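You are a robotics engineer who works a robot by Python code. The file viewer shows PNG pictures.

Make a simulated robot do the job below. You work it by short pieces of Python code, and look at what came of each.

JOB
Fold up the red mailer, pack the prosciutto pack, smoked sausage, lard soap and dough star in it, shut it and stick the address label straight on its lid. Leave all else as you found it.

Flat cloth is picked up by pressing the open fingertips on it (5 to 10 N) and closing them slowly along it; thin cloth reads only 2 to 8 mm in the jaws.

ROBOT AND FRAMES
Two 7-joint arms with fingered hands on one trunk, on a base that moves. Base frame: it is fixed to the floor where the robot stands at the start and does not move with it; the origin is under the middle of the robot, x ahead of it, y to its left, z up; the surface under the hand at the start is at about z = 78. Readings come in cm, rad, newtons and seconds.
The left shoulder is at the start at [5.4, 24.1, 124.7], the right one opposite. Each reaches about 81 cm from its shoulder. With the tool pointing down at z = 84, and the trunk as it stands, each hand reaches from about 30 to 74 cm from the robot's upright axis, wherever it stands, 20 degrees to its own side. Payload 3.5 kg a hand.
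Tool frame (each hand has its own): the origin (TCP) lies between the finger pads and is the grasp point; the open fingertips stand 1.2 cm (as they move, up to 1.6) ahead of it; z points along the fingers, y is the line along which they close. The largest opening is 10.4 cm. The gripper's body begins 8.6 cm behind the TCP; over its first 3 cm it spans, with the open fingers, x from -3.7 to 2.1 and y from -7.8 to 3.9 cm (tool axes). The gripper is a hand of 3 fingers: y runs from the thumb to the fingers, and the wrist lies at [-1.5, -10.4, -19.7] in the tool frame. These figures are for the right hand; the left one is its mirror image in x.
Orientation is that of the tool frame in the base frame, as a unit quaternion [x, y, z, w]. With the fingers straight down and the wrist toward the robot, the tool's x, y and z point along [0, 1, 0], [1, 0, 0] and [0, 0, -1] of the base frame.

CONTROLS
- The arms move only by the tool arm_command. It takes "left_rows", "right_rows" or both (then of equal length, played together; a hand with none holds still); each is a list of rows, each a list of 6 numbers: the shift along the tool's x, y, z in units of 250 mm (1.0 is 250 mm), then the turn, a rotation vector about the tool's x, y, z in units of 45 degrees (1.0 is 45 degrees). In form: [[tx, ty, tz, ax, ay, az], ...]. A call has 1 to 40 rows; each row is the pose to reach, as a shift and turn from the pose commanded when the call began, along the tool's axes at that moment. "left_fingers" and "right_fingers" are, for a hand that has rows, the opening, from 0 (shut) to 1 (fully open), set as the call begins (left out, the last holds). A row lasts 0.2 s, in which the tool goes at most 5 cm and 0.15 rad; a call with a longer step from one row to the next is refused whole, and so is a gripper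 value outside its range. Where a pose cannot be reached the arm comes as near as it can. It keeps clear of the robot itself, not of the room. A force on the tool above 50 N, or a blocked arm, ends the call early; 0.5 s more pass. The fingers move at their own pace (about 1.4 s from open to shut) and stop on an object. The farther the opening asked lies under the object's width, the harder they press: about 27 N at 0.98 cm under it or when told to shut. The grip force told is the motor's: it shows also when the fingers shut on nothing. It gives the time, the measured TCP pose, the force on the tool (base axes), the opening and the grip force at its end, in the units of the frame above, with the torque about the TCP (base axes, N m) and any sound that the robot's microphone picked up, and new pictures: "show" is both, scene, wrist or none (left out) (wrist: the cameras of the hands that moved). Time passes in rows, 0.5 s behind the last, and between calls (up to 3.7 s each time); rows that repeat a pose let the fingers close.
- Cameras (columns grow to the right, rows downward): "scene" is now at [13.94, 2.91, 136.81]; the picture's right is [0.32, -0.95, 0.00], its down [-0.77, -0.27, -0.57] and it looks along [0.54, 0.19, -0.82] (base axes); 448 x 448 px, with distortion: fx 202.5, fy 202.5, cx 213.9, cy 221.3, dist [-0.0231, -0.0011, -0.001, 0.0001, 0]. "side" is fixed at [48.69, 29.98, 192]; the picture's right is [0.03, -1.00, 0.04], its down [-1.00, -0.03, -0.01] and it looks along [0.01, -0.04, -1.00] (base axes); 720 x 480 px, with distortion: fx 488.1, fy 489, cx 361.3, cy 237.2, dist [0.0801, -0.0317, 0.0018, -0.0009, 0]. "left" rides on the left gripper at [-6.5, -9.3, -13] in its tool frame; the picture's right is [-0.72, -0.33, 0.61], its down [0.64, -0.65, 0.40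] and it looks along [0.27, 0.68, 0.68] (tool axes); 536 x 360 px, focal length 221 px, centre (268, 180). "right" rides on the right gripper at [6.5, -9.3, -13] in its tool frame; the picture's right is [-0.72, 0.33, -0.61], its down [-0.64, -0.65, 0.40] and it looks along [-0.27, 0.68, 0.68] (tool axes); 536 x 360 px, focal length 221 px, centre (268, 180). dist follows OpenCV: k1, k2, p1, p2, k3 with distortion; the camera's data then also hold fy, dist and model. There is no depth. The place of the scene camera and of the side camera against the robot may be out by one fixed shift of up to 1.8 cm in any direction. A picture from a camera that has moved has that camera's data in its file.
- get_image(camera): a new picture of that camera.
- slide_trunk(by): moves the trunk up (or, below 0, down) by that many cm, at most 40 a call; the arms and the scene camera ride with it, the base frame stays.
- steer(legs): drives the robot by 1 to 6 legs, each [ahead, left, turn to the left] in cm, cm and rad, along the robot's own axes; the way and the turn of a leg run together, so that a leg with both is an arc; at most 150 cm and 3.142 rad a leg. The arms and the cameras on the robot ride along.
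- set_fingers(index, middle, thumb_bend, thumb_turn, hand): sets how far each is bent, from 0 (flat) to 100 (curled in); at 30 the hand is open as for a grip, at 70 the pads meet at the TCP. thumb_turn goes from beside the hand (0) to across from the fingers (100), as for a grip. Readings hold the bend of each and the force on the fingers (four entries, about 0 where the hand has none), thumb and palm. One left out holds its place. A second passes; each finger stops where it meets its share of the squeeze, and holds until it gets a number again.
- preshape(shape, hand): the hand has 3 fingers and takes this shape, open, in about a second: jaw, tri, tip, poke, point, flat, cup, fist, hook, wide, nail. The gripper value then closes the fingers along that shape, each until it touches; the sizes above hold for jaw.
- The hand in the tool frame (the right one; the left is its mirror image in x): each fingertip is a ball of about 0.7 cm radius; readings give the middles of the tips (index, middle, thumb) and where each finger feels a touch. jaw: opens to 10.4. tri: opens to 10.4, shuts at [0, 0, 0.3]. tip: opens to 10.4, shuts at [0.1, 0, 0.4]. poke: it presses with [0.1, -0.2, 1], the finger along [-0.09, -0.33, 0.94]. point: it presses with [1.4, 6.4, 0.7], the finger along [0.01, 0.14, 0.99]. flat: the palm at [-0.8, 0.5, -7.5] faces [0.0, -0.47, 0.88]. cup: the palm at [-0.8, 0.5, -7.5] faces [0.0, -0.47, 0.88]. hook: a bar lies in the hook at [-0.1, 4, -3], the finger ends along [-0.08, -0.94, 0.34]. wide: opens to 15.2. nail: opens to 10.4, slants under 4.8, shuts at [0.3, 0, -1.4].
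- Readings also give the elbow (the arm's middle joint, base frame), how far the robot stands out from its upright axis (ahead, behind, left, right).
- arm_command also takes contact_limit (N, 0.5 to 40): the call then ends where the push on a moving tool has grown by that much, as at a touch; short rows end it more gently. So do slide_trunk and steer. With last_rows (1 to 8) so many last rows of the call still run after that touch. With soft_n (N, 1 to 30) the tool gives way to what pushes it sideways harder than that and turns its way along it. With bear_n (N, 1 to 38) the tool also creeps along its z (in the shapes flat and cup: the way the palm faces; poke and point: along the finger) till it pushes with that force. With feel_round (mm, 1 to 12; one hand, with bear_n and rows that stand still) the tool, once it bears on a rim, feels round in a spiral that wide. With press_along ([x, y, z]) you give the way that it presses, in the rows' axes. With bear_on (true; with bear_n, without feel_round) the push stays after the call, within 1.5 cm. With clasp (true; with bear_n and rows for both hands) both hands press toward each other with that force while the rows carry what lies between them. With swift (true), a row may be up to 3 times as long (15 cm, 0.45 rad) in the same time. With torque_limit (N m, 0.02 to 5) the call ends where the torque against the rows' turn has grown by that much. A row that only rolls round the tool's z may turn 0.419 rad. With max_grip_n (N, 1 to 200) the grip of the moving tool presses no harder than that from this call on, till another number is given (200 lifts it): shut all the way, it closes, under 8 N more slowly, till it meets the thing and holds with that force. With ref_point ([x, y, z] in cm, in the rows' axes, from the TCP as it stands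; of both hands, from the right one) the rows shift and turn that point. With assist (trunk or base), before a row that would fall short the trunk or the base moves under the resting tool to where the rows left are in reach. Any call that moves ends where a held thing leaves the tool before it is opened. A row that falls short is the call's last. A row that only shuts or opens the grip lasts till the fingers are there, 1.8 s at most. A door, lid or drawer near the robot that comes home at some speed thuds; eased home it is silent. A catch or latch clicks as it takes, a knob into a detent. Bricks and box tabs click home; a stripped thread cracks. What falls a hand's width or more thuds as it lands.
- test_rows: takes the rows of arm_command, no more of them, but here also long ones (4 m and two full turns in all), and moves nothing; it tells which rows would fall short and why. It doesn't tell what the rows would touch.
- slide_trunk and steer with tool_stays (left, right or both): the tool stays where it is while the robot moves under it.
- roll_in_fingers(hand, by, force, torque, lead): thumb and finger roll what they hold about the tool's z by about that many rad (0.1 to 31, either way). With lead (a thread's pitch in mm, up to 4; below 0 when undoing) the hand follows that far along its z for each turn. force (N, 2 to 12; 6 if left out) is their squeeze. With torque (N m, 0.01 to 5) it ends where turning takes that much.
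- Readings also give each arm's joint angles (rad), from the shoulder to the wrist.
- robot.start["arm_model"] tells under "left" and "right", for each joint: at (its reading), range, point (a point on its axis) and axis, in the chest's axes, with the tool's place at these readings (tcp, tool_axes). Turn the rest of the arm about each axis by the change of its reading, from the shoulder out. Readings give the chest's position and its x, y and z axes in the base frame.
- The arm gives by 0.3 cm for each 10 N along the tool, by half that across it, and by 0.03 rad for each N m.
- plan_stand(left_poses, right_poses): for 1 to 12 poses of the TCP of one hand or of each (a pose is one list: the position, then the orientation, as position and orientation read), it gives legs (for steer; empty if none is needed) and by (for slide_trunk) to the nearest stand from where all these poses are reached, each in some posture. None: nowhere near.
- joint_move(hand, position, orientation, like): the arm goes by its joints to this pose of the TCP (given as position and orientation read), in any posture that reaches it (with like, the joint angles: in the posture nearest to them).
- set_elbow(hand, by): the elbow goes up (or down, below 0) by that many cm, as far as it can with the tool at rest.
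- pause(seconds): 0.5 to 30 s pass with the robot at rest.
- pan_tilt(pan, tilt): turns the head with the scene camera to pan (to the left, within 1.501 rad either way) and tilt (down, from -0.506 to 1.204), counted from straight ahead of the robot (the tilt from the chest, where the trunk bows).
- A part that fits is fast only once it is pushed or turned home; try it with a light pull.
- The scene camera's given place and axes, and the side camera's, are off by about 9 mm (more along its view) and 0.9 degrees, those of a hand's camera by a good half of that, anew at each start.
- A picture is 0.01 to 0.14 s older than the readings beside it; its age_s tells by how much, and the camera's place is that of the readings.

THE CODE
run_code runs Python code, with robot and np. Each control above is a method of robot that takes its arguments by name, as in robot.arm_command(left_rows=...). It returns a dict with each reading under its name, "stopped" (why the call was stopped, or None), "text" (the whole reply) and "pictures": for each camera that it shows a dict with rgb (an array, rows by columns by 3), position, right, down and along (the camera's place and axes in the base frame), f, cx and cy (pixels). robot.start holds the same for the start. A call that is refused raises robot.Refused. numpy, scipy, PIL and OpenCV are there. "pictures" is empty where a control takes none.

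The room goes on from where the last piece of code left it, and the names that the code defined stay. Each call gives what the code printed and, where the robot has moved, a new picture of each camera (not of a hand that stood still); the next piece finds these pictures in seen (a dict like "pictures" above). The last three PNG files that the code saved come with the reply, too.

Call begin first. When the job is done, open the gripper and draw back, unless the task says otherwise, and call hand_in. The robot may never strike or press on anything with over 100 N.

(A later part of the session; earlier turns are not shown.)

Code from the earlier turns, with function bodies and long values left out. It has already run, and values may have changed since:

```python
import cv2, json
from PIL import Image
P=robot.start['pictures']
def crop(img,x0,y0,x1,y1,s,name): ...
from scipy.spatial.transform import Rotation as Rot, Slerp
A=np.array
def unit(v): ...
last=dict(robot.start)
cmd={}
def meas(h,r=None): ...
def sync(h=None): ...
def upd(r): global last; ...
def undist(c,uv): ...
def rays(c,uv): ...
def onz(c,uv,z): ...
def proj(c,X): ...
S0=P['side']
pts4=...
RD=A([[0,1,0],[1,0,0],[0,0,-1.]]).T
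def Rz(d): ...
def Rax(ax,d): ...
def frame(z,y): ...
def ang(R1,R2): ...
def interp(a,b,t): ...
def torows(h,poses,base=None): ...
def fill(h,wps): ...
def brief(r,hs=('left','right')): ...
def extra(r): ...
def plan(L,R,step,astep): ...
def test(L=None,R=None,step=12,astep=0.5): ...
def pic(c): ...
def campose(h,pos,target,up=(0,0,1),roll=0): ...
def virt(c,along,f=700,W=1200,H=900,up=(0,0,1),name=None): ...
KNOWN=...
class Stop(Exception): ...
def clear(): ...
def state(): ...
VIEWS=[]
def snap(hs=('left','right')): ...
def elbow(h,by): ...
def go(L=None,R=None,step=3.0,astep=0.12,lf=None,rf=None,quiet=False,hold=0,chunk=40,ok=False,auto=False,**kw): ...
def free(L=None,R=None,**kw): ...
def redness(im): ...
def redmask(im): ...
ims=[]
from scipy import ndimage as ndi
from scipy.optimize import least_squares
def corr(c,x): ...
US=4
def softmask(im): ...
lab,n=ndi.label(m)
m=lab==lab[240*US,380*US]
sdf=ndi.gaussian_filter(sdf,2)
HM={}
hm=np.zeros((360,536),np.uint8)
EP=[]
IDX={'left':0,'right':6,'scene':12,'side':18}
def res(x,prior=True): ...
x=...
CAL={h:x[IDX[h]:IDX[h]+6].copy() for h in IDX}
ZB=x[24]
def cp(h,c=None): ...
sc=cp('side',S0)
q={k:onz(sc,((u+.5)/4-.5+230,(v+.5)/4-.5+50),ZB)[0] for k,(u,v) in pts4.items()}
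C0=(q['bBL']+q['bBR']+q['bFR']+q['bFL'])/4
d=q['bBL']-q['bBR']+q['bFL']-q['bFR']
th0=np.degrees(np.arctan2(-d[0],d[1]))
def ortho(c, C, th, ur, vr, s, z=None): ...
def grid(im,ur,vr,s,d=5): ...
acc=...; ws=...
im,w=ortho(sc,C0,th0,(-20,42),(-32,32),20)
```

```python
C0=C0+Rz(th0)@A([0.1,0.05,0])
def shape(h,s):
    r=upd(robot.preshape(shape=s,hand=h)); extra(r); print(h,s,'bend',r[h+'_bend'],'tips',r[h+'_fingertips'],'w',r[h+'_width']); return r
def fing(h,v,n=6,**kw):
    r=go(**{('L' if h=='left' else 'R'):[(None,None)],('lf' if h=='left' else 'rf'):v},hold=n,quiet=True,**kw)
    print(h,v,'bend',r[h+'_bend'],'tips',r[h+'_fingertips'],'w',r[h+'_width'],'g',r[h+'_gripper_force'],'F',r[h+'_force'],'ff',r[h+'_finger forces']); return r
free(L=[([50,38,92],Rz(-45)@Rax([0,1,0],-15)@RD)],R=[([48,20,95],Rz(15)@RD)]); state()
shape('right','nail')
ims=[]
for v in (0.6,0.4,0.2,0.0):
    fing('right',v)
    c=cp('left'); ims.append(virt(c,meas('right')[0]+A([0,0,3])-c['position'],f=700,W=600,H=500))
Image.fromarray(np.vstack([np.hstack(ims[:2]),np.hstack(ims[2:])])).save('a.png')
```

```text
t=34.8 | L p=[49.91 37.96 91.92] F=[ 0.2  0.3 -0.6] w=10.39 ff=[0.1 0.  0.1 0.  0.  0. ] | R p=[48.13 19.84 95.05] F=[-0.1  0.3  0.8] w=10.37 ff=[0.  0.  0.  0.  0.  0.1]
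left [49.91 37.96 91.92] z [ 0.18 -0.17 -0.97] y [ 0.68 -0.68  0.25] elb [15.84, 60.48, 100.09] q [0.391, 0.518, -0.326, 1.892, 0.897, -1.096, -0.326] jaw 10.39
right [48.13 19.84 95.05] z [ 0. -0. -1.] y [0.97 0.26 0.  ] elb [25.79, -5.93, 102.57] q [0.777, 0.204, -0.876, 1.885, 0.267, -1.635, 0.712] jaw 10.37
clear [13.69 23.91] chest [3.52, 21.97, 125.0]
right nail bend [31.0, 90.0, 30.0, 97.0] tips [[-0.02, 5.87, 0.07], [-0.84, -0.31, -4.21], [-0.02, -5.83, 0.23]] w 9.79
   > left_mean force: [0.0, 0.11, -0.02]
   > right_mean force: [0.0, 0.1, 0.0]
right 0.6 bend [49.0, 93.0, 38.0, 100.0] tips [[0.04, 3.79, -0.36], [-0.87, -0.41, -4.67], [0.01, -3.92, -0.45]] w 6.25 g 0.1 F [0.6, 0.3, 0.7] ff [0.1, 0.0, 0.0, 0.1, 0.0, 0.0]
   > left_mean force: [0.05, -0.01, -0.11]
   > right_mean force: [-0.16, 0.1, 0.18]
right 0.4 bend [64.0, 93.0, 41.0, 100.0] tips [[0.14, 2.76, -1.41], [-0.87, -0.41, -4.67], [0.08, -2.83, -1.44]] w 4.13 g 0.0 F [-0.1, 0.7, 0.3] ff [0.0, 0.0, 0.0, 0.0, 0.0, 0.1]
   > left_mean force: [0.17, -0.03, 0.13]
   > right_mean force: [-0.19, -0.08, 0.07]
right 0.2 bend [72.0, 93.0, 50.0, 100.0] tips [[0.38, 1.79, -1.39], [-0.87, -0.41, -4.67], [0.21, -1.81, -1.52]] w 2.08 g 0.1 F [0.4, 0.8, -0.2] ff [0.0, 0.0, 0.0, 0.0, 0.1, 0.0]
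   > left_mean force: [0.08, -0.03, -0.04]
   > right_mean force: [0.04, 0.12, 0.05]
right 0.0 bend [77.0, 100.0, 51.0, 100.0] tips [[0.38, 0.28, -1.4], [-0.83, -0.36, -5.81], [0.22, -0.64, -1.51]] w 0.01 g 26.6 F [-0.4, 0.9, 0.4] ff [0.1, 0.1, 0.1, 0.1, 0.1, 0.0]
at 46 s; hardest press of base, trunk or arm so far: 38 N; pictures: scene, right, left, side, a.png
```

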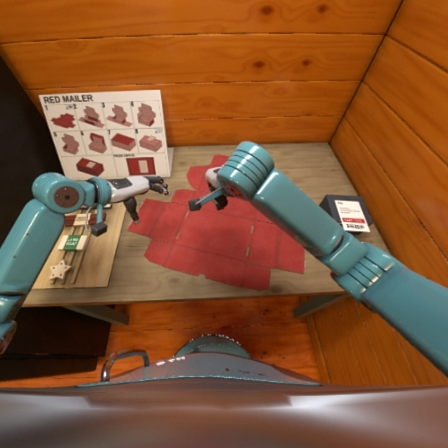

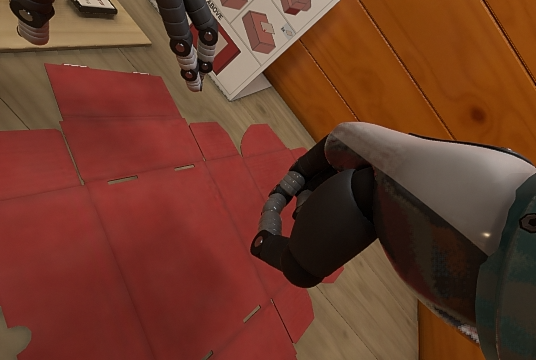

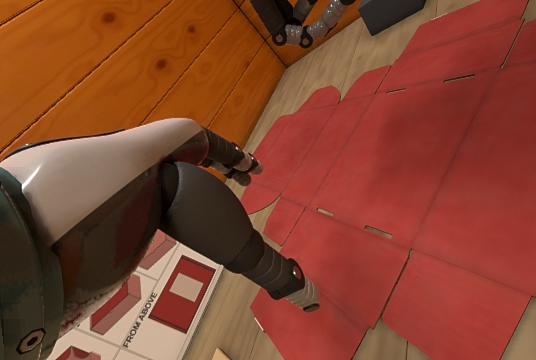

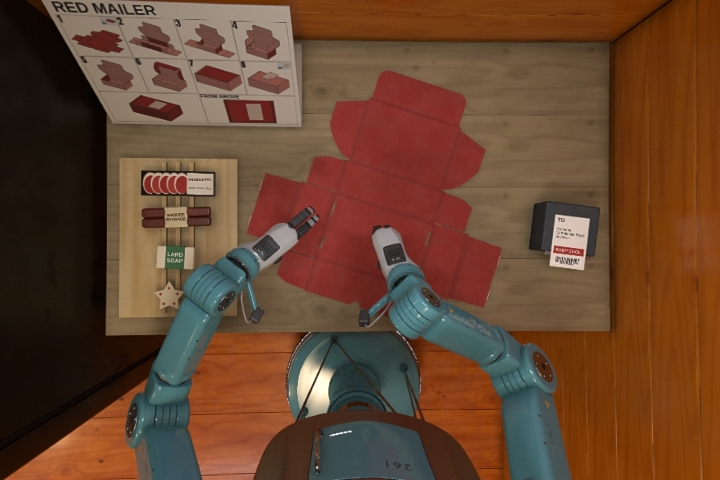

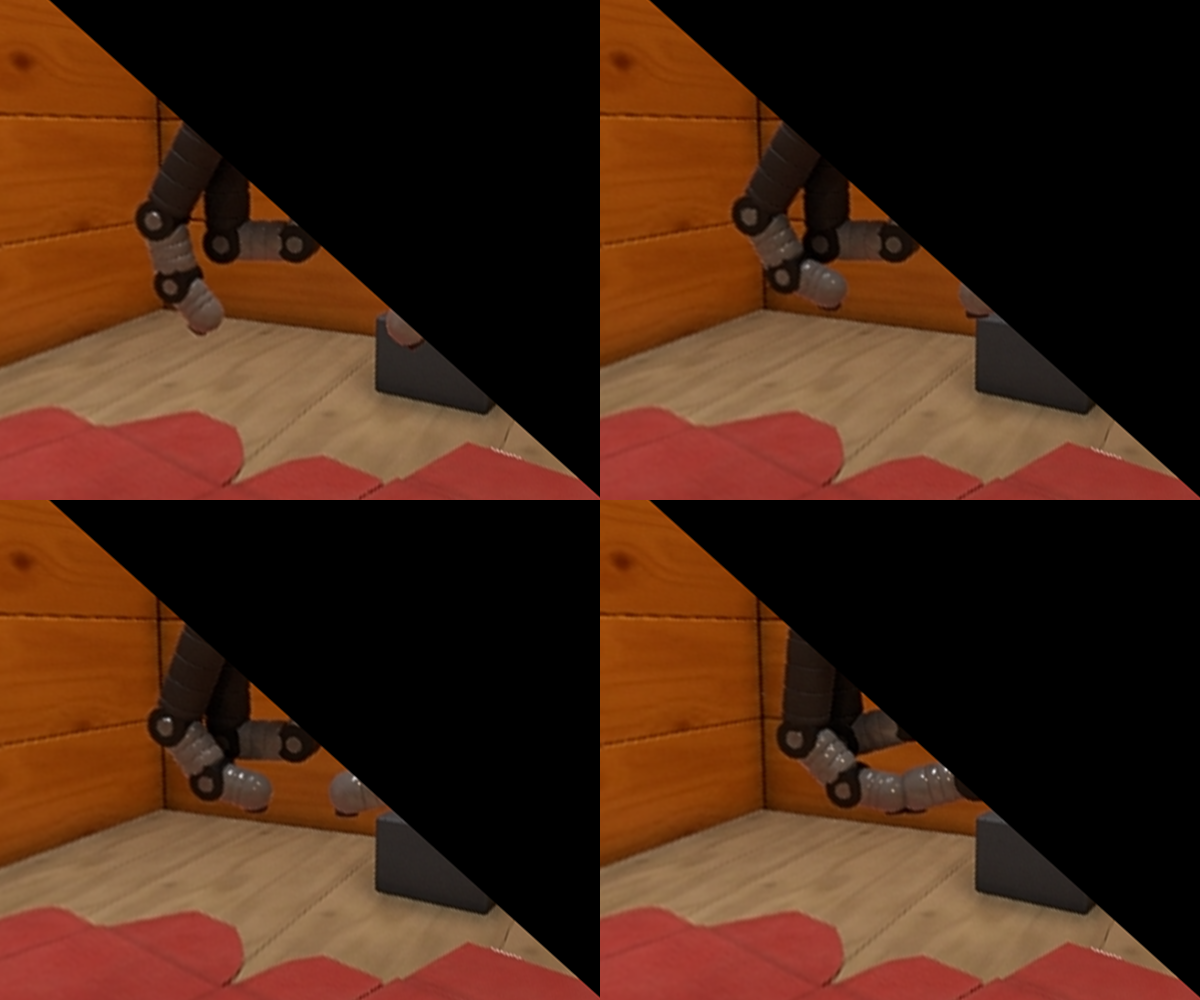

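```python
print('table edge',onz(sc,[(106,335),(610,331),(302,127),(237,316),(237,159),(530,248),(534,204),(303,42)],78.15))
fing('right',0.5)
shape('right','poke'); shape('left','poke')
BX={'C':C0.copy(),'th':th0}
def W(u,v=None,w=0):
    p=A([u,v,w],float) if v is not None else A(u,float)
    return BX['C']+Rz(BX['th'])@p
def B(X): return (A(X,float)-BX['C'])@Rz(BX['th'])
def tips(h,r=None):
    r=r or last; p,R=meas(h,r); return p+A(r[h+'_fingertips'])@R.T
def tipl(h,i): return A(last[h+'_fingertips'][i],float)
def at(h,X,R,i=0,off=None):
    return (A(X,float)-R@(tipl(h,i) if off is None else A(off,float)),R)
RL=Rz(-45)@RD; RR=Rz(25)@RD
free(L=[at('left',W(0,8,5),RL)],R=[at('right',W(0,-8,5),RR)]); state()
go(L=[at('left',W(0,8,1.7),RL)],R=[at('right',W(0,-8,1.7),RR)])
for h,k,R_,v in (('left','L',RL,8),('right','R',RR,-8)):
    r=go(**{k:[at(h,W(0,v,0.0),R_)]},step=0.1,contact_limit=3)
    print(h,tips(h)[0],r[h+'_fingertips'])
```

```text
table edge [[ 26.57  80.28  78.15]
 [ 29.75 -35.93  78.15]
 [ 75.45  38.06  78.15]
 [ 31.14  51.66  78.15]
 [ 67.4   52.8   78.15]
 [ 48.71 -16.7   78.15]
 [ 59.18 -17.4   78.15]
 [ 95.09  38.3   78.15]]
   > left_mean force: [-0.07, 0.12, 0.04]
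   > right_mean force: [0.06, 0.06, 0.07]
right 0.5 bend [56.0, 93.0, 38.0, 100.0] tips [[0.03, 3.3, -1.16], [-0.88, -0.35, -4.7], [0.03, -3.26, -1.24]] w 5.26 g 0.1 F [-0.3, 0.0, -0.1] ff [0.1, 0.1, 0.0, 0.0, 0.1, 0.0]
right poke bend [70.0, 89.0, 100.0, 89.0] tips [[0.18, 0.2, 0.25], [-0.95, -0.29, -4.09], [1.38, 0.08, -3.67]] w 0.01
left poke bend [65.0, 91.0, 100.0, 93.0] tips [[-0.06, 0.67, 0.49], [0.89, -0.31, -4.58], [-1.08, 0.1, -3.88]] w 0.01
t=53.1 | L p=[51.22 28.41 83.96] F=[-0.4  0.3 -0.3] w=0.01 ff=[0.1 0.  0.  0.  0.  0. ] | R p=[47.42 12.23 83.59] F=[ 0.2  0.7 -0.8] w=0.01 ff=[0.1 0.  0.  0.  0.  0. ]
left [51.22 28.41 83.96] z [-0. -0. -1.] y [ 0.71 -0.7  -0.  ] elb [21.04, 51.04, 99.43] q [0.578, 0.223, -0.6, 1.534, 0.578, -1.182, -0.201] poke 0.01
right [47.42 12.23 83.59] z [ 0. -0. -1.] y [0.9  0.43 0.  ] elb [19.63, -13.7, 100.7] q [0.565, 0.48, -0.859, 1.812, 0.38, -1.162, 0.478] poke 0.01
clear [22.78 15.12] chest [3.37, 22.06, 124.94]
t=54.1 | L p=[51.96 27.9  80.41] F=[-0.3 -0.2 -0.4] w=0.01 ff=[0.  0.1 0.  0.1 0.1 0. ] | R p=[47.53 12.31 80.22] F=[ 0.3 -0.4  0. ] w=0.01 ff=[0.  0.  0.1 0.  0.  0. ]
t=57.3 STOP:stopped in row 14 (left hand): the force on the tool changed by as much as was asked; the commanded pose now lies on the row's line, as far along as the tool got | L p=[51.86 28.15 79.35] F=[ 1.5 -1.3  0.1] w=0.01 ff=[0.  0.1 0.  0.1 0.  0. ] ERR 0.68/0.006
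   > stopped in row 14 (left hand): the force on the tool changed by as much as was asked; the commanded pose now lies on the row's line, as far along as the tool got
left [51.61 28.17 79.02] [[-0.16, -0.19, 0.33], [0.9, -0.38, -4.66], [-0.61, -0.36, -4.1]]
t=60.5 STOP:stopped in row 14 (right hand): the force on the tool changed by as much as was asked; the commanded pose now lies on the row's line, as far along as the tool got | R p=[47.48 12.31 79.4 ] F=[-1.  -0.5  2.4] w=0.01 ff=[1.9 0.  0.1 0.  0.1 0.1] ERR 0.76/0.004
   > left_touch: [[-0.49, 0.44, 1.06], -, -]
   > right_touch: [[0.53, 0.44, 1.05], -, -]
   > stopped in row 14 (right hand): the force on the tool changed by as much as was asked; the commanded pose now lies on the row's line, as far along as the tool got
right [47.41 12.53 79.11] [[0.23, 0.03, 0.29], [-0.96, -0.34, -4.68], [0.55, -0.29, -4.07]]
at 61 s; hardest press of base, trunk or arm so far: 38 N; pictures: scene, right, left, side
```

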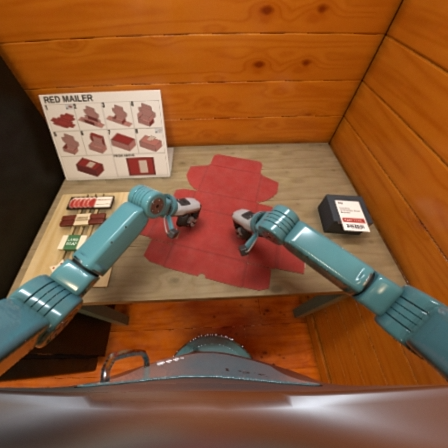

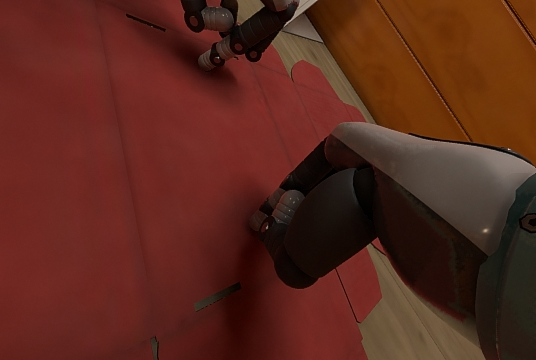

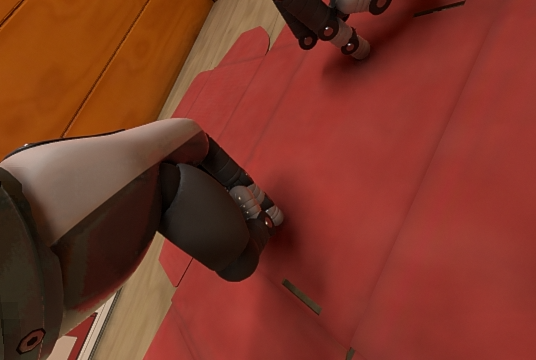

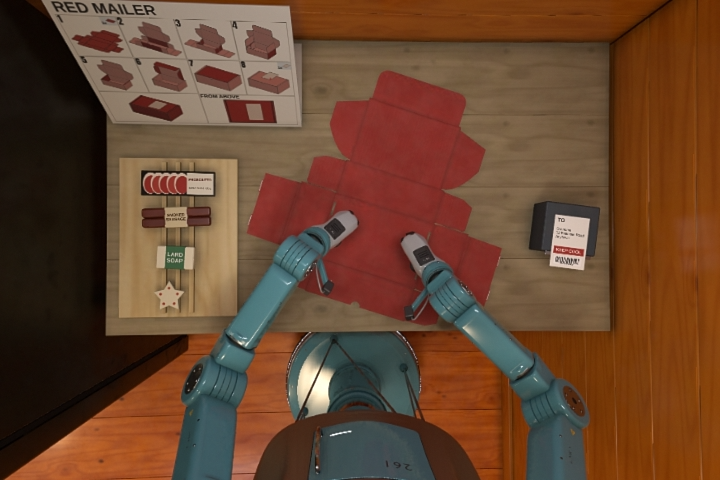

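```python
KNOWN|={'left_mean force','right_mean force'}
def rel(h,d): return (cmd[h][0]+A(d,float),cmd[h][1])
go(L=[rel('left',[0,0,-0.25])],R=[rel('right',[0,0,-0.2])],hold=3)
print(last['left_mean force'],last['right_mean force'])
def slide_to(C,th,hs=('left','right'),n=8,**kw):
    C1=A([C[0],C[1],BX['C'][2]]); P_={h:[] for h in hs}
    for t in np.linspace(0,1,n+1)[1:]:
        Rr=Rz((th-BX['th'])*t); Ct=BX['C']+(C1-BX['C'])*t
        for h in hs: P_[h].append((Ct+Rr@(cmd[h][0]-BX['C']),Rr@cmd[h][1]))
    r=go(L=P_.get('left'),R=P_.get('right'),**kw); BX['C']=C1; BX['th']=th; return r
slide_to([47,19.5],-7,step=0.5)
```

```text
t=61.9 | L p=[52.06 28.08 79.45] F=[ 0.5 -0.9  2.7] w=0.01 ff=[2.6 0.  0.  0.  0.  0. ] ERR 0.41/0.003 | R p=[47.53 12.29 79.39] F=[-0.5 -0.6  5.6] w=0.01 ff=[4.9 0.  0.  0.  0.  0. ]
   > left_touch: [[-0.51, 0.11, 1.1], -, -]
   > right_touch: [[0.42, 0.27, 1.09], -, -]
[0.24, 0.13, 3.6] [-0.47, -0.46, 3.56]
t=64.0 | L p=[48.54 27.75 79.48] F=[1.3 2.4 7.1] w=0.01 ff=[6.9 0.  0.  0.  0.  0.1] ERR 0.57/0.010 | R p=[46.3  11.44 79.46] F=[0.  0.8 5.6] w=0.01 ff=[5.9 0.  0.  0.  0.  0. ]
   > left_touch: [[-0.37, 0.63, 1.16], -, -]
   > right_touch: [[0.5, 0.51, 1.26], -, -]
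at 64 s; hardest press of base, trunk or arm so far: 38 N; pictures: scene, right, left, side
```

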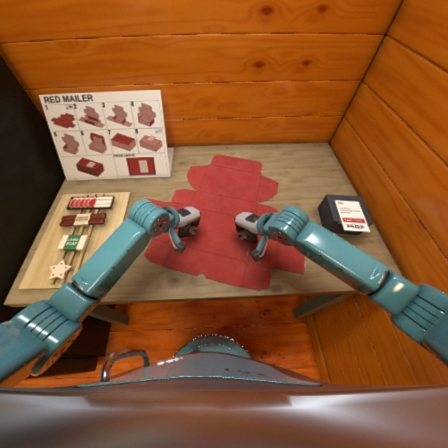

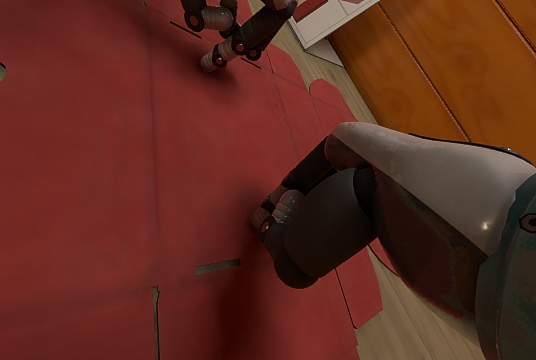

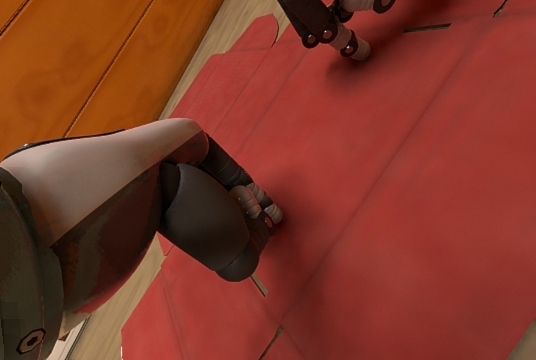

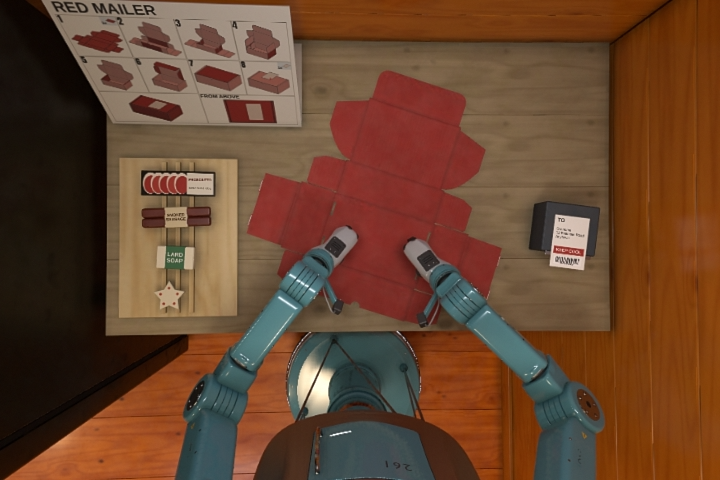

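```python
BX={'C':C0.copy(),'th':th0}
go(L=[rel('left',[0,0,5])],R=[rel('right',[0,0,5])])
shape('right','jaw'); shape('left','jaw')
RL=Rz(-35)@RD; RR=Rz(10)@RD
free(L=[(W(0,9,5),RL)],R=[(W(0,-9,5),RR)]); state()
print(last['left_fingertips'],last['right_fingertips'])
go(L=[(W(0,9,1.8),RL)],R=[(W(0,-9,1.8),RR)])
for h,k,R_,v in (('left','L',RL,9),('right','R',RR,-9)):
    r=go(**{k:[(W(0,v,0.2),R_)]},step=0.15,contact_limit=6)
    print(h,tips(h))
```

```text
t=65.0 | L p=[48.22 27.68 84.25] F=[0.6 0.  0. ] w=0.01 ff=[0.  0.  0.  0.  0.2 0.1] | R p=[46.18 11.24 84.18] F=[ 0.9  0.3 -0.6] w=0.01 ff=[0.  0.  0.1 0.  0.  0. ]
right jaw bend [34.0, 36.0, 35.0, 98.0] tips [[0.34, 5.14, 0.46], [-1.04, 5.2, 0.42], [0.02, -5.53, 0.3]] w 9.28
left jaw bend [33.0, 32.0, 34.0, 98.0] tips [[-0.48, 5.53, 0.32], [1.1, 5.67, 0.49], [0.02, -5.65, 0.34]] w 9.65
t=68.8 | L p=[52.06 28.8  83.42] F=[ 0.1 -0.1  0. ] w=10.38 ff=[0.1 0.  0.1 0.  0.1 0.1] | R p=[47.09 11.45 83.37] F=[-0.5 -0.4  0.8] w=10.39 ff=[0.1 0.  0.  0.1 0.1 0.1]
left [52.06 28.8  83.42] z [ 0. -0. -1.] y [ 0.82 -0.57  0.  ] elb [20.66, 50.95, 99.44] q [0.565, 0.215, -0.618, 1.545, 0.442, -1.159, 0.003] jaw 10.38
right [47.09 11.45 83.37] z [ 0. -0. -1.] y [0.98 0.17 0.  ] elb [18.29, -12.39, 99.16] q [0.494, 0.419, -0.822, 1.848, 0.161, -1.295, 0.724] jaw 10.39
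clear [23.18 16.92] chest [3.38, 21.99, 124.83]
[[-0.62, 5.71, 0.29], [1.14, 5.91, 0.34], [0.01, -5.95, 0.15]] [[0.62, 5.78, 0.28], [-1.11, 5.93, 0.41], [0.07, -5.89, 0.17]]
t=69.7 | L p=[52.08 28.78 80.15] F=[-1.1 -1.1  0.9] w=10.38 ff=[0.1 0.  0.  0.  0.  0. ] | R p=[47.18 11.43 80.  ] F=[-0.1 -0.1  0.4] w=10.39 ff=[0.  0.1 0.  0.  0.  0. ]
t=72.3 STOP:stopped in row 10 (left hand): the force on the tool changed by as much as was asked; the commanded pose now lies on the row's line, as far along as the tool got | L p=[52.04 28.75 79.39] F=[-0.7  0.5  2. ] w=10.40 ff=[0.  2.6 0.  0.1 0.  0. ] ERR 0.87/0.013
   > left_touch: [-, [0.82, 6.31, 1.21], -]
   > stopped in row 10 (left hand): the force on the tool changed by as much as was asked; the commanded pose now lies on the row's line, as far along as the tool got
left [[56.38 24.98 79.16]
 [57.55 26.27 79.06]
 [47.16 32.16 79.17]]
t=74.6 STOP:stopped in row 9 (right hand): the force on the tool changed by as much as was asked; the commanded pose now lies on the row's line, as far along as the tool got | R p=[47.14 11.4  79.42] F=[-1.  -0.5  2.1] w=10.40 ff=[0.  2.6 0.  0.  0.  0. ] ERR 0.90/0.013
   > left_touch: [-, [0.89, 6.21, 1.27], -]
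   > right_touch: [-, [-0.93, 6.32, 1.24], -]
   > stopped in row 9 (right hand): the force on the tool changed by as much as was asked; the commanded pose now lies on the row's line, as far along as the tool got
right [[52.82 13.03 79.25]
 [53.31 11.37 79.09]
 [41.33 10.45 79.17]]
at 75 s; hardest press of base, trunk or arm so far: 38 N; pictures: scene, right, left, side
```

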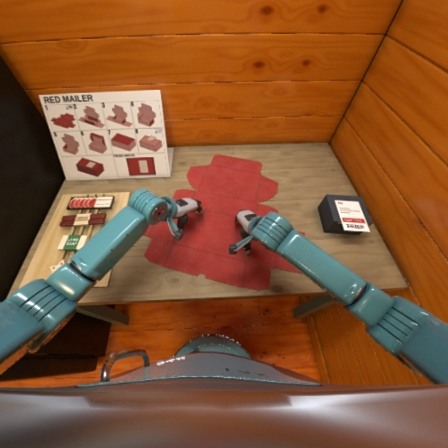

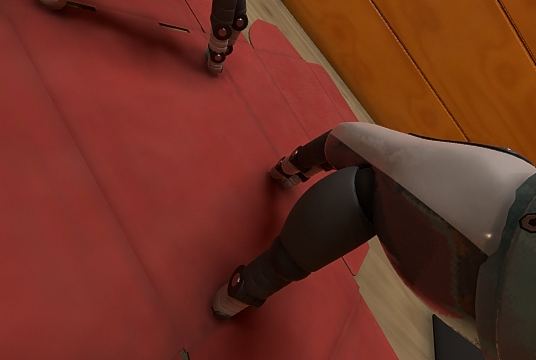

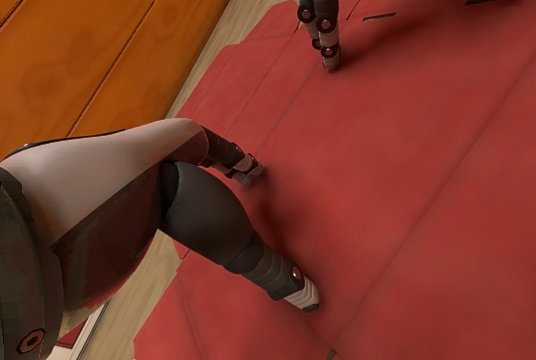

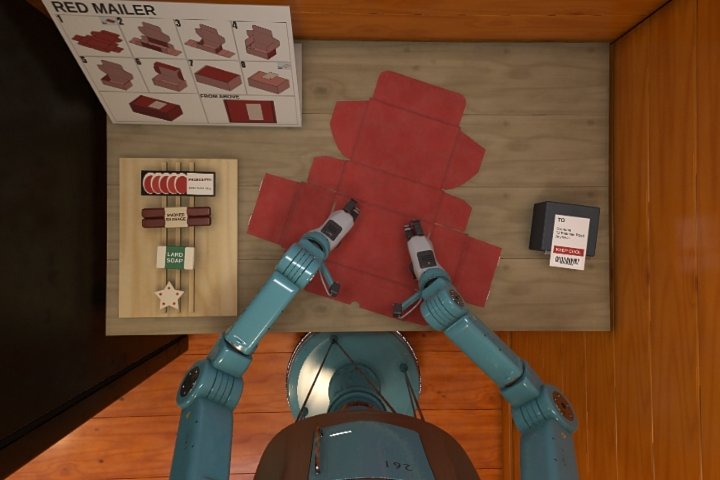

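```python
go(L=[rel('left',[0,0,6])],R=[rel('right',[0,0,6])])
free(L=[([47,44,98],Rz(-55)@Rax([0,1,0],-20)@RD)],R=[([50,20,92],Rz(5)@RD)]); state()
def setf(h,**kw):
    r=upd(robot.set_fingers(hand=h,**kw)); extra(r); return r
ims=[];FT={}
for b in (0,15,30,45,60,75):
    setf('right',index=b,middle=b,thumb_bend=min(b,45),thumb_turn=100 if b>0 else 0); upd(robot.pause(seconds=0.5))
    print(b,last['right_bend'],last['right_fingertips']); FT[b]=last['right_fingertips']
    c=cp('left'); p,R=meas('right')
    # ortho view onto the tool's y-z plane
    s=20; yy=np.arange(13,-13,-1/s); zz=np.arange(-20,3,1/s); Y,Z=np.meshgrid(yy,zz)
    X=p+Y[...,None]*R[:,1]+Z[...,None]*R[:,2]+0.6*R[:,0]
    uv=proj(c,X.reshape(-1,3)).reshape(*Y.shape,2).astype(np.float32)
    im=cv2.remap(c['rgb'],uv[...,0],uv[...,1],cv2.INTER_CUBIC)
    for y in range(-10,15,5):
        for z in range(-20,5,5): cv2.drawMarker(im,(int((13-y)*s),int((z+20)*s)),(255,255,0) if (y or z) else (0,255,255),0,8,1)
    ims.append(im)
Image.fromarray(np.vstack([np.hstack(ims[:3]),np.hstack(ims[3:])])).save('a.png')
```

```text
t=75.5 | L p=[52.06 28.71 85.24] F=[ 0.  -0.5 -0.7] w=10.40 ff=[0.  0.1 0.  0.  0.1 0. ] | R p=[47.2  11.49 85.42] F=[ 1.2 -0.4 -0.2] w=10.32 ff=[0.  0.1 0.1 0.1 0.1 0.1]
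t=78.7 | L p=[47.25 44.03 98.11] F=[-1.4  0.4 -0.2] w=10.40 ff=[0. 0. 0. 0. 0. 0.] | R p=[49.98 20.14 91.81] F=[ 0.3 -0.2  0.4] w=10.32 ff=[0.  0.  0.  0.1 0.1 0. ]
left elbow [14.04, 64.06, 102.15] [ 9.98 26.62] None
left [47.23 44.04 98.07] z [ 0.19 -0.28 -0.94] y [ 0.54 -0.77  0.34] elb [14.04, 64.06, 102.15] q [0.34, 0.641, -0.059, 1.929, 1.325, -1.244, -0.62] jaw 10.4
right [49.98 20.1  91.94] z [-0.01 -0.   -1.  ] y [ 1.    0.09 -0.01] elb [24.61, -3.14, 101.38] q [0.719, 0.119, -0.853, 1.74, 0.103, -1.602, 0.789] jaw 10.32
clear [ 9.98 26.62] chest [3.36, 22.1, 124.96]
0 [7.0, 0.0, 3.0, 52.0] [[1.16, 9.0, -1.69], [-1.1, 10.58, -1.88], [6.46, -7.45, -2.58]]
15 [16.0, 15.0, 21.0, 96.0] [[0.93, 7.91, -0.91], [-1.19, 8.38, -0.33], [0.04, -7.09, -0.27]]
30 [30.0, 30.0, 33.0, 97.0] [[0.56, 5.87, 0.29], [-1.15, 5.87, 0.53], [0.0, -5.97, 0.27]]
45 [34.0, 45.0, 44.0, 99.0] [[0.54, 5.35, 0.42], [-1.1, 3.88, 0.37], [-0.02, -4.01, 0.34]]
60 [60.0, 60.0, 47.0, 100.0] [[0.62, 2.06, 0.42], [-1.13, 2.04, 0.36], [0.03, -3.99, 0.31]]
75 [75.0, 75.0, 54.0, 100.0] [[0.56, -0.42, -0.32], [-1.01, -0.16, -0.47], [0.03, -3.99, 0.31]]
at 90 s; hardest press of base, trunk or arm so far: 38 N; pictures: scene, right, left, side, a.png
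```

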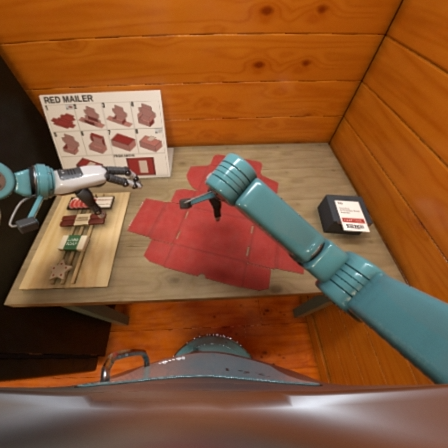

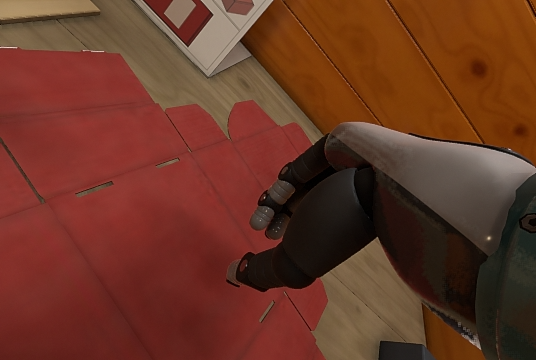

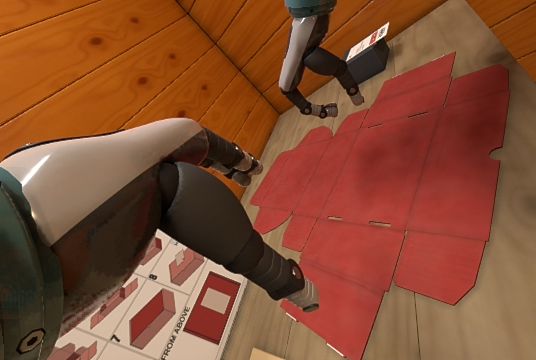

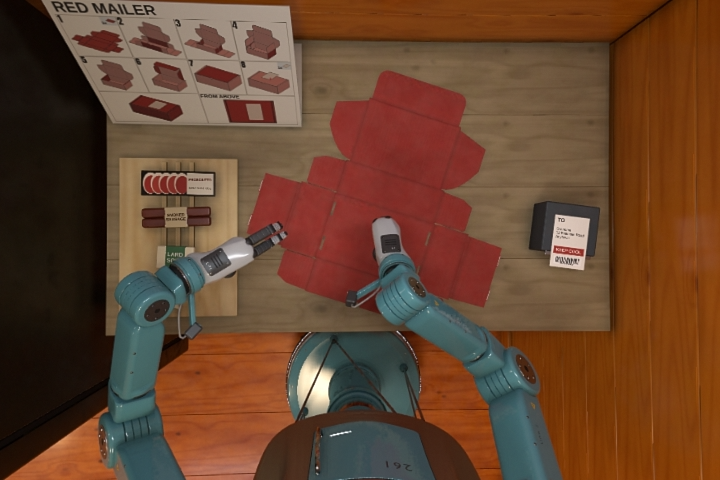

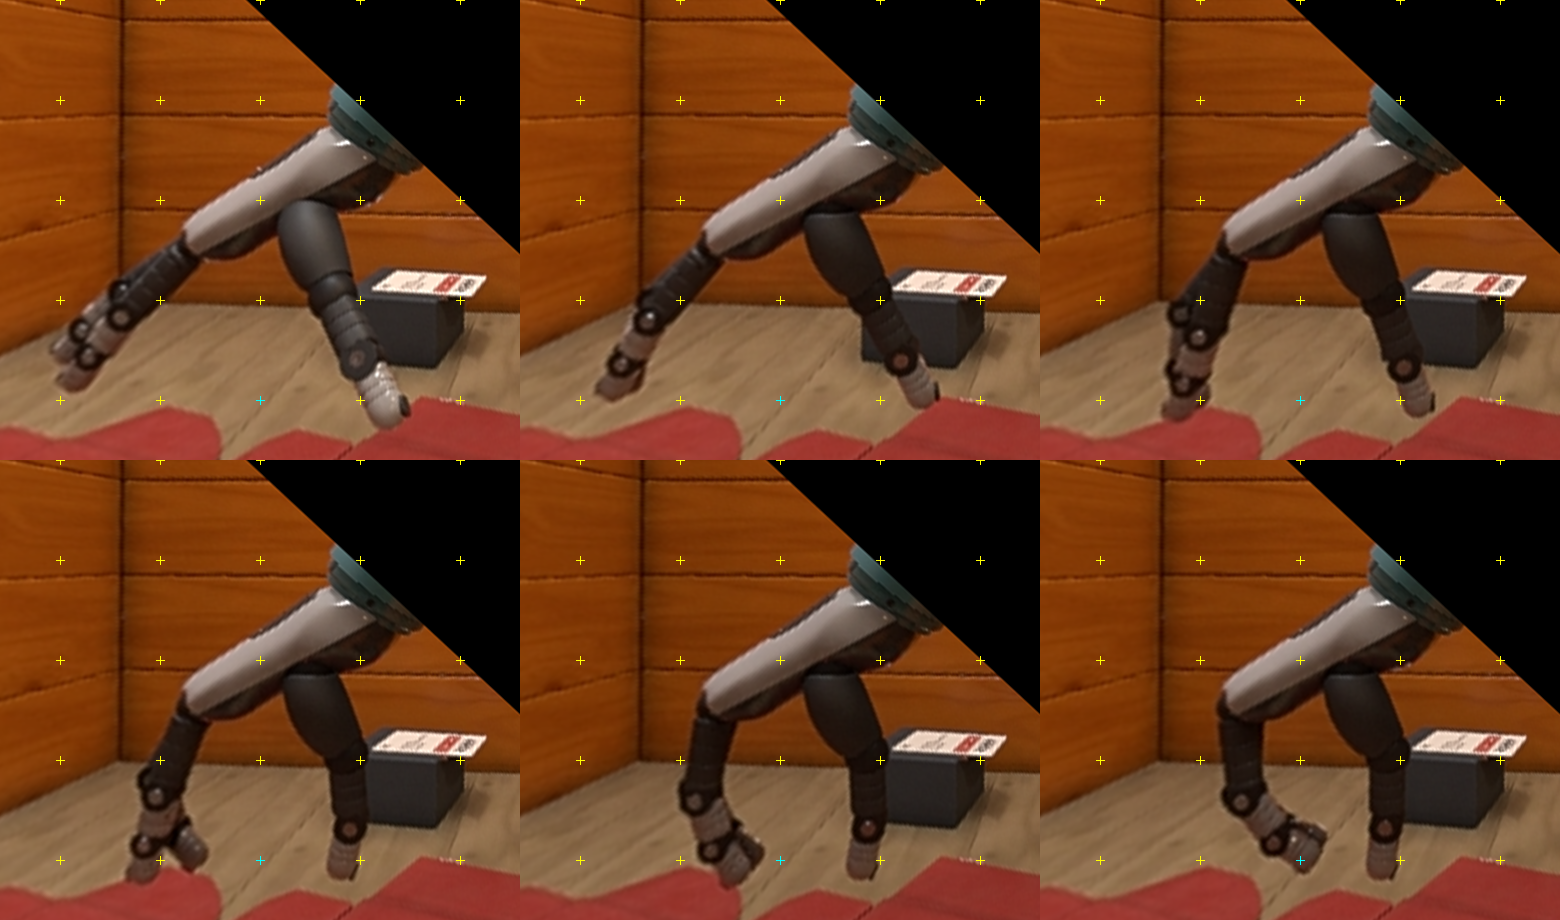

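```python
shape('right','flat'); shape('left','flat'); upd(robot.pause(seconds=1.5)); 
print(last['left_fingertips'],last['right_fingertips'],last['left_bend'],last['right_bend'])
c=cp('left')
def profile(c,h,name=None,xo=0.6):
    p,R=meas(h)
    s=20; yy=np.arange(13,-13,-1/s); zz=np.arange(-20,3,1/s); Y,Z=np.meshgrid(yy,zz)
    X=p+Y[...,None]*R[:,1]+Z[...,None]*R[:,2]+xo*R[:,0]
    uv=proj(c,X.reshape(-1,3)).reshape(*Y.shape,2).astype(np.float32)
    im=cv2.remap(c['rgb'],uv[...,0],uv[...,1],cv2.INTER_CUBIC)
    for y in range(-10,15,5):
        for z in range(-20,5,5): cv2.drawMarker(im,(int((13-y)*s),int((z+20)*s)),(255,255,0) if (y or z) else (0,255,255),0,8,1)
    if name: Image.fromarray(im).save(name)
    return im
profile(c,'right','a.png')
RL=Rz(-45)@RD; RR=Rz(20)@RD
free(L=[at('left',W(3,7,5),RL,1)],R=[at('right',W(3,-7,5),RR,1)]); state()
go(L=[at('left',W(3,7,1.5),RL,1)],R=[at('right',W(3,-7,1.5),RR,1)])
for h,k,R_,v in (('left','L',RL,7),('right','R',RR,-7)):
    r=go(**{k:[at(h,W(3,v,-0.1),R_,1)]},step=0.15,contact_limit=4)
    print(h,tips(h))
```

```text
right flat bend [4.0, 6.0, 71.0, 23.0] tips [[1.09, 9.25, -1.94], [-1.07, 9.87, -1.25], [4.52, 5.35, -4.55]] w 9.6
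left flat bend [4.0, 3.0, 34.0, 22.0] tips [[-0.95, 9.12, -1.79], [1.06, 10.14, -1.65], [-4.85, 5.08, -4.48]] w 0.01
[[-1.08, 9.32, -2.03], [1.12, 10.59, -1.98], [-4.09, 5.63, -4.67]] [[1.11, 9.64, -2.45], [-1.12, 10.29, -1.46], [4.1, 5.64, -4.7]] [2.0, 0.0, 70.0, 0.0] [0.0, 1.0, 32.0, 0.0]
t=95.9 | L p=[46.27 32.77 81.53] F=[-0.4  0.8 -0.7] w=0.01 ff=[0.  0.1 0.1 0.  0.1 0. ] ERR 0.32/0.012 | R p=[40.49 10.17 81.93] F=[0.8 0.2 0.1] w=9.60 ff=[0.1 0.1 0.  0.1 0.1 0. ]
left [46.27 32.77 81.53] z [-0. -0. -1.] y [ 0.7  -0.71 -0.  ] elb [15.41, 54.29, 97.45] q [0.361, 0.312, -0.487, 1.721, 0.588, -1.183, -0.284] flat 0.01
right [40.49 10.17 81.93] z [-0.01 -0.   -1.  ] y [ 0.94  0.34 -0.01] elb [13.93, -16.62, 99.8] q [0.347, 0.576, -0.841, 2.033, 0.208, -1.203, 0.641] flat 9.6
clear [19.98 12.42] chest [3.41, 22.16, 125.02]
t=96.9 | L p=[46.03 32.76 77.74] F=[-0.3 -0.3  0.1] w=0.01 ff=[0.1 0.  0.  0.1 0.  0. ] | R p=[40.48 10.12 78.4 ] F=[ 0.   0.4 -0.7] w=9.60 ff=[0.1 0.  0.  0.1 0.  0. ]
t=99.8 STOP:stopped in row 11 (left hand): the force on the tool changed by as much as was asked; the commanded pose now lies on the row's line, as far along as the tool got | L p=[46.12 32.53 76.66] F=[ 0.1 -0.1  3.1] w=0.01 ff=[1.  2.5 0.  0.  0.  0. ] ERR 0.51/0.017
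   > left_touch: [[-1.12, 9.31, -1.55], [1.1, 10.73, -1.54], -]
   > stopped in row 11 (left hand): the force on the tool changed by as much as was asked; the commanded pose now lies on the row's line, as far along as the tool got
left [[51.83 25.18 78.89]
 [54.42 25.71 78.86]
 [47.12 25.71 81.43]]
t=102.6 | R p=[40.49 10.19 76.76] F=[ 0.6 -1.1  1.5] w=9.60 ff=[0.  1.5 0.  0.  0.  0. ]
   > left_touch: [-, [1.12, 10.57, -1.51], -]
   > right_touch: [-, [-1.07, 10.64, -1.55], -]
right [[49.17 14.53 79.19]
 [50.75 12.78 78.82]
 [44.4  15.96 81.46]]
at 103 s; hardest press of base, trunk or arm so far: 38 N; pictures: scene, right, left, side, a.png
```

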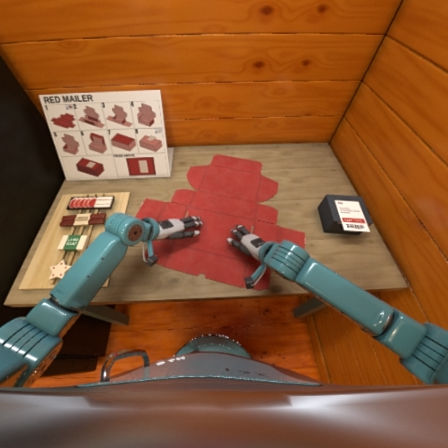

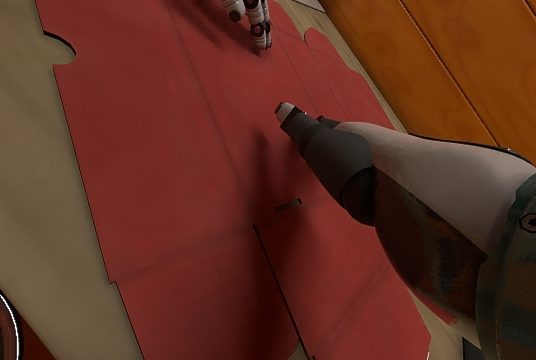

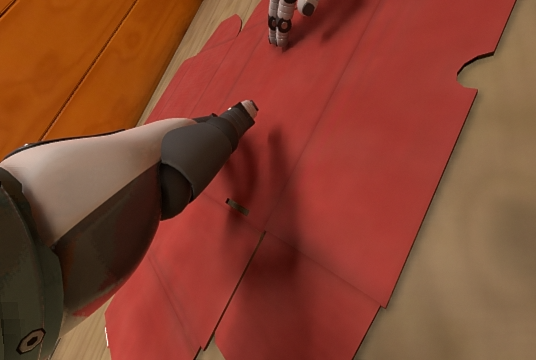

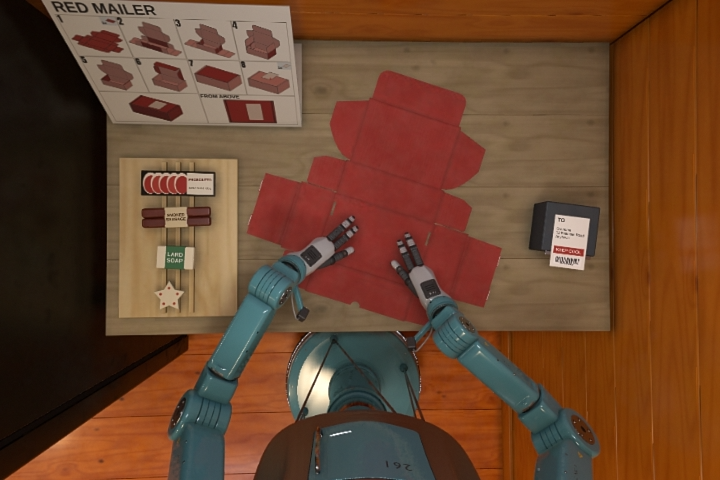

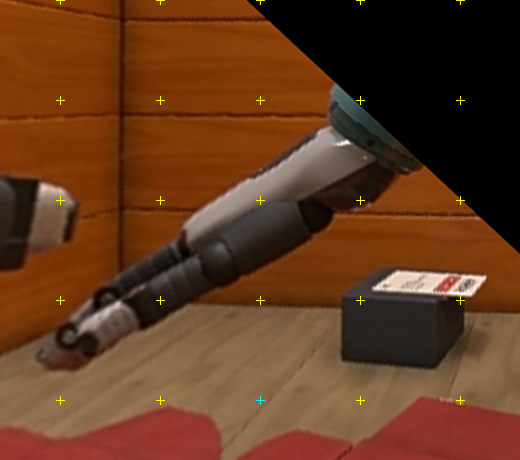

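```python
KNOWN|={'left_touch','right_touch'}
go(L=[rel('left',[0,0,-0.2])],R=[rel('right',[0,0,-0.4])],hold=3)
print(last['left_mean force'],last['right_mean force'])
slide_to([47,19.5],-7,step=0.5)
```

```text
t=103.5 | L p=[46.22 32.7  76.64] F=[-0.2  0.4  4.5] w=0.01 ff=[0.  4.6 0.1 0.  0.  0. ] | R p=[40.5  10.14 76.64] F=[-1.7 -1.2  3.2] w=9.60 ff=[0.  3.7 0.  0.1 0.1 0. ]
[0.09, -0.28, 4.24] [-1.63, -1.18, 3.42]
t=107.2 | L p=[41.99 31.49 76.64] F=[1.3 0.5 4.8] w=0.01 ff=[0.1 5.2 0.1 0.1 0.  0. ] ERR 0.41/0.003 | R p=[39.81  8.09 76.59] F=[1.9 1.  3.9] w=9.60 ff=[0.  4.4 0.  0.  0.  0. ] ERR 0.36/0.013
at 107 s; hardest press of base, trunk or arm so far: 38 N; pictures: scene, right, left, side
```

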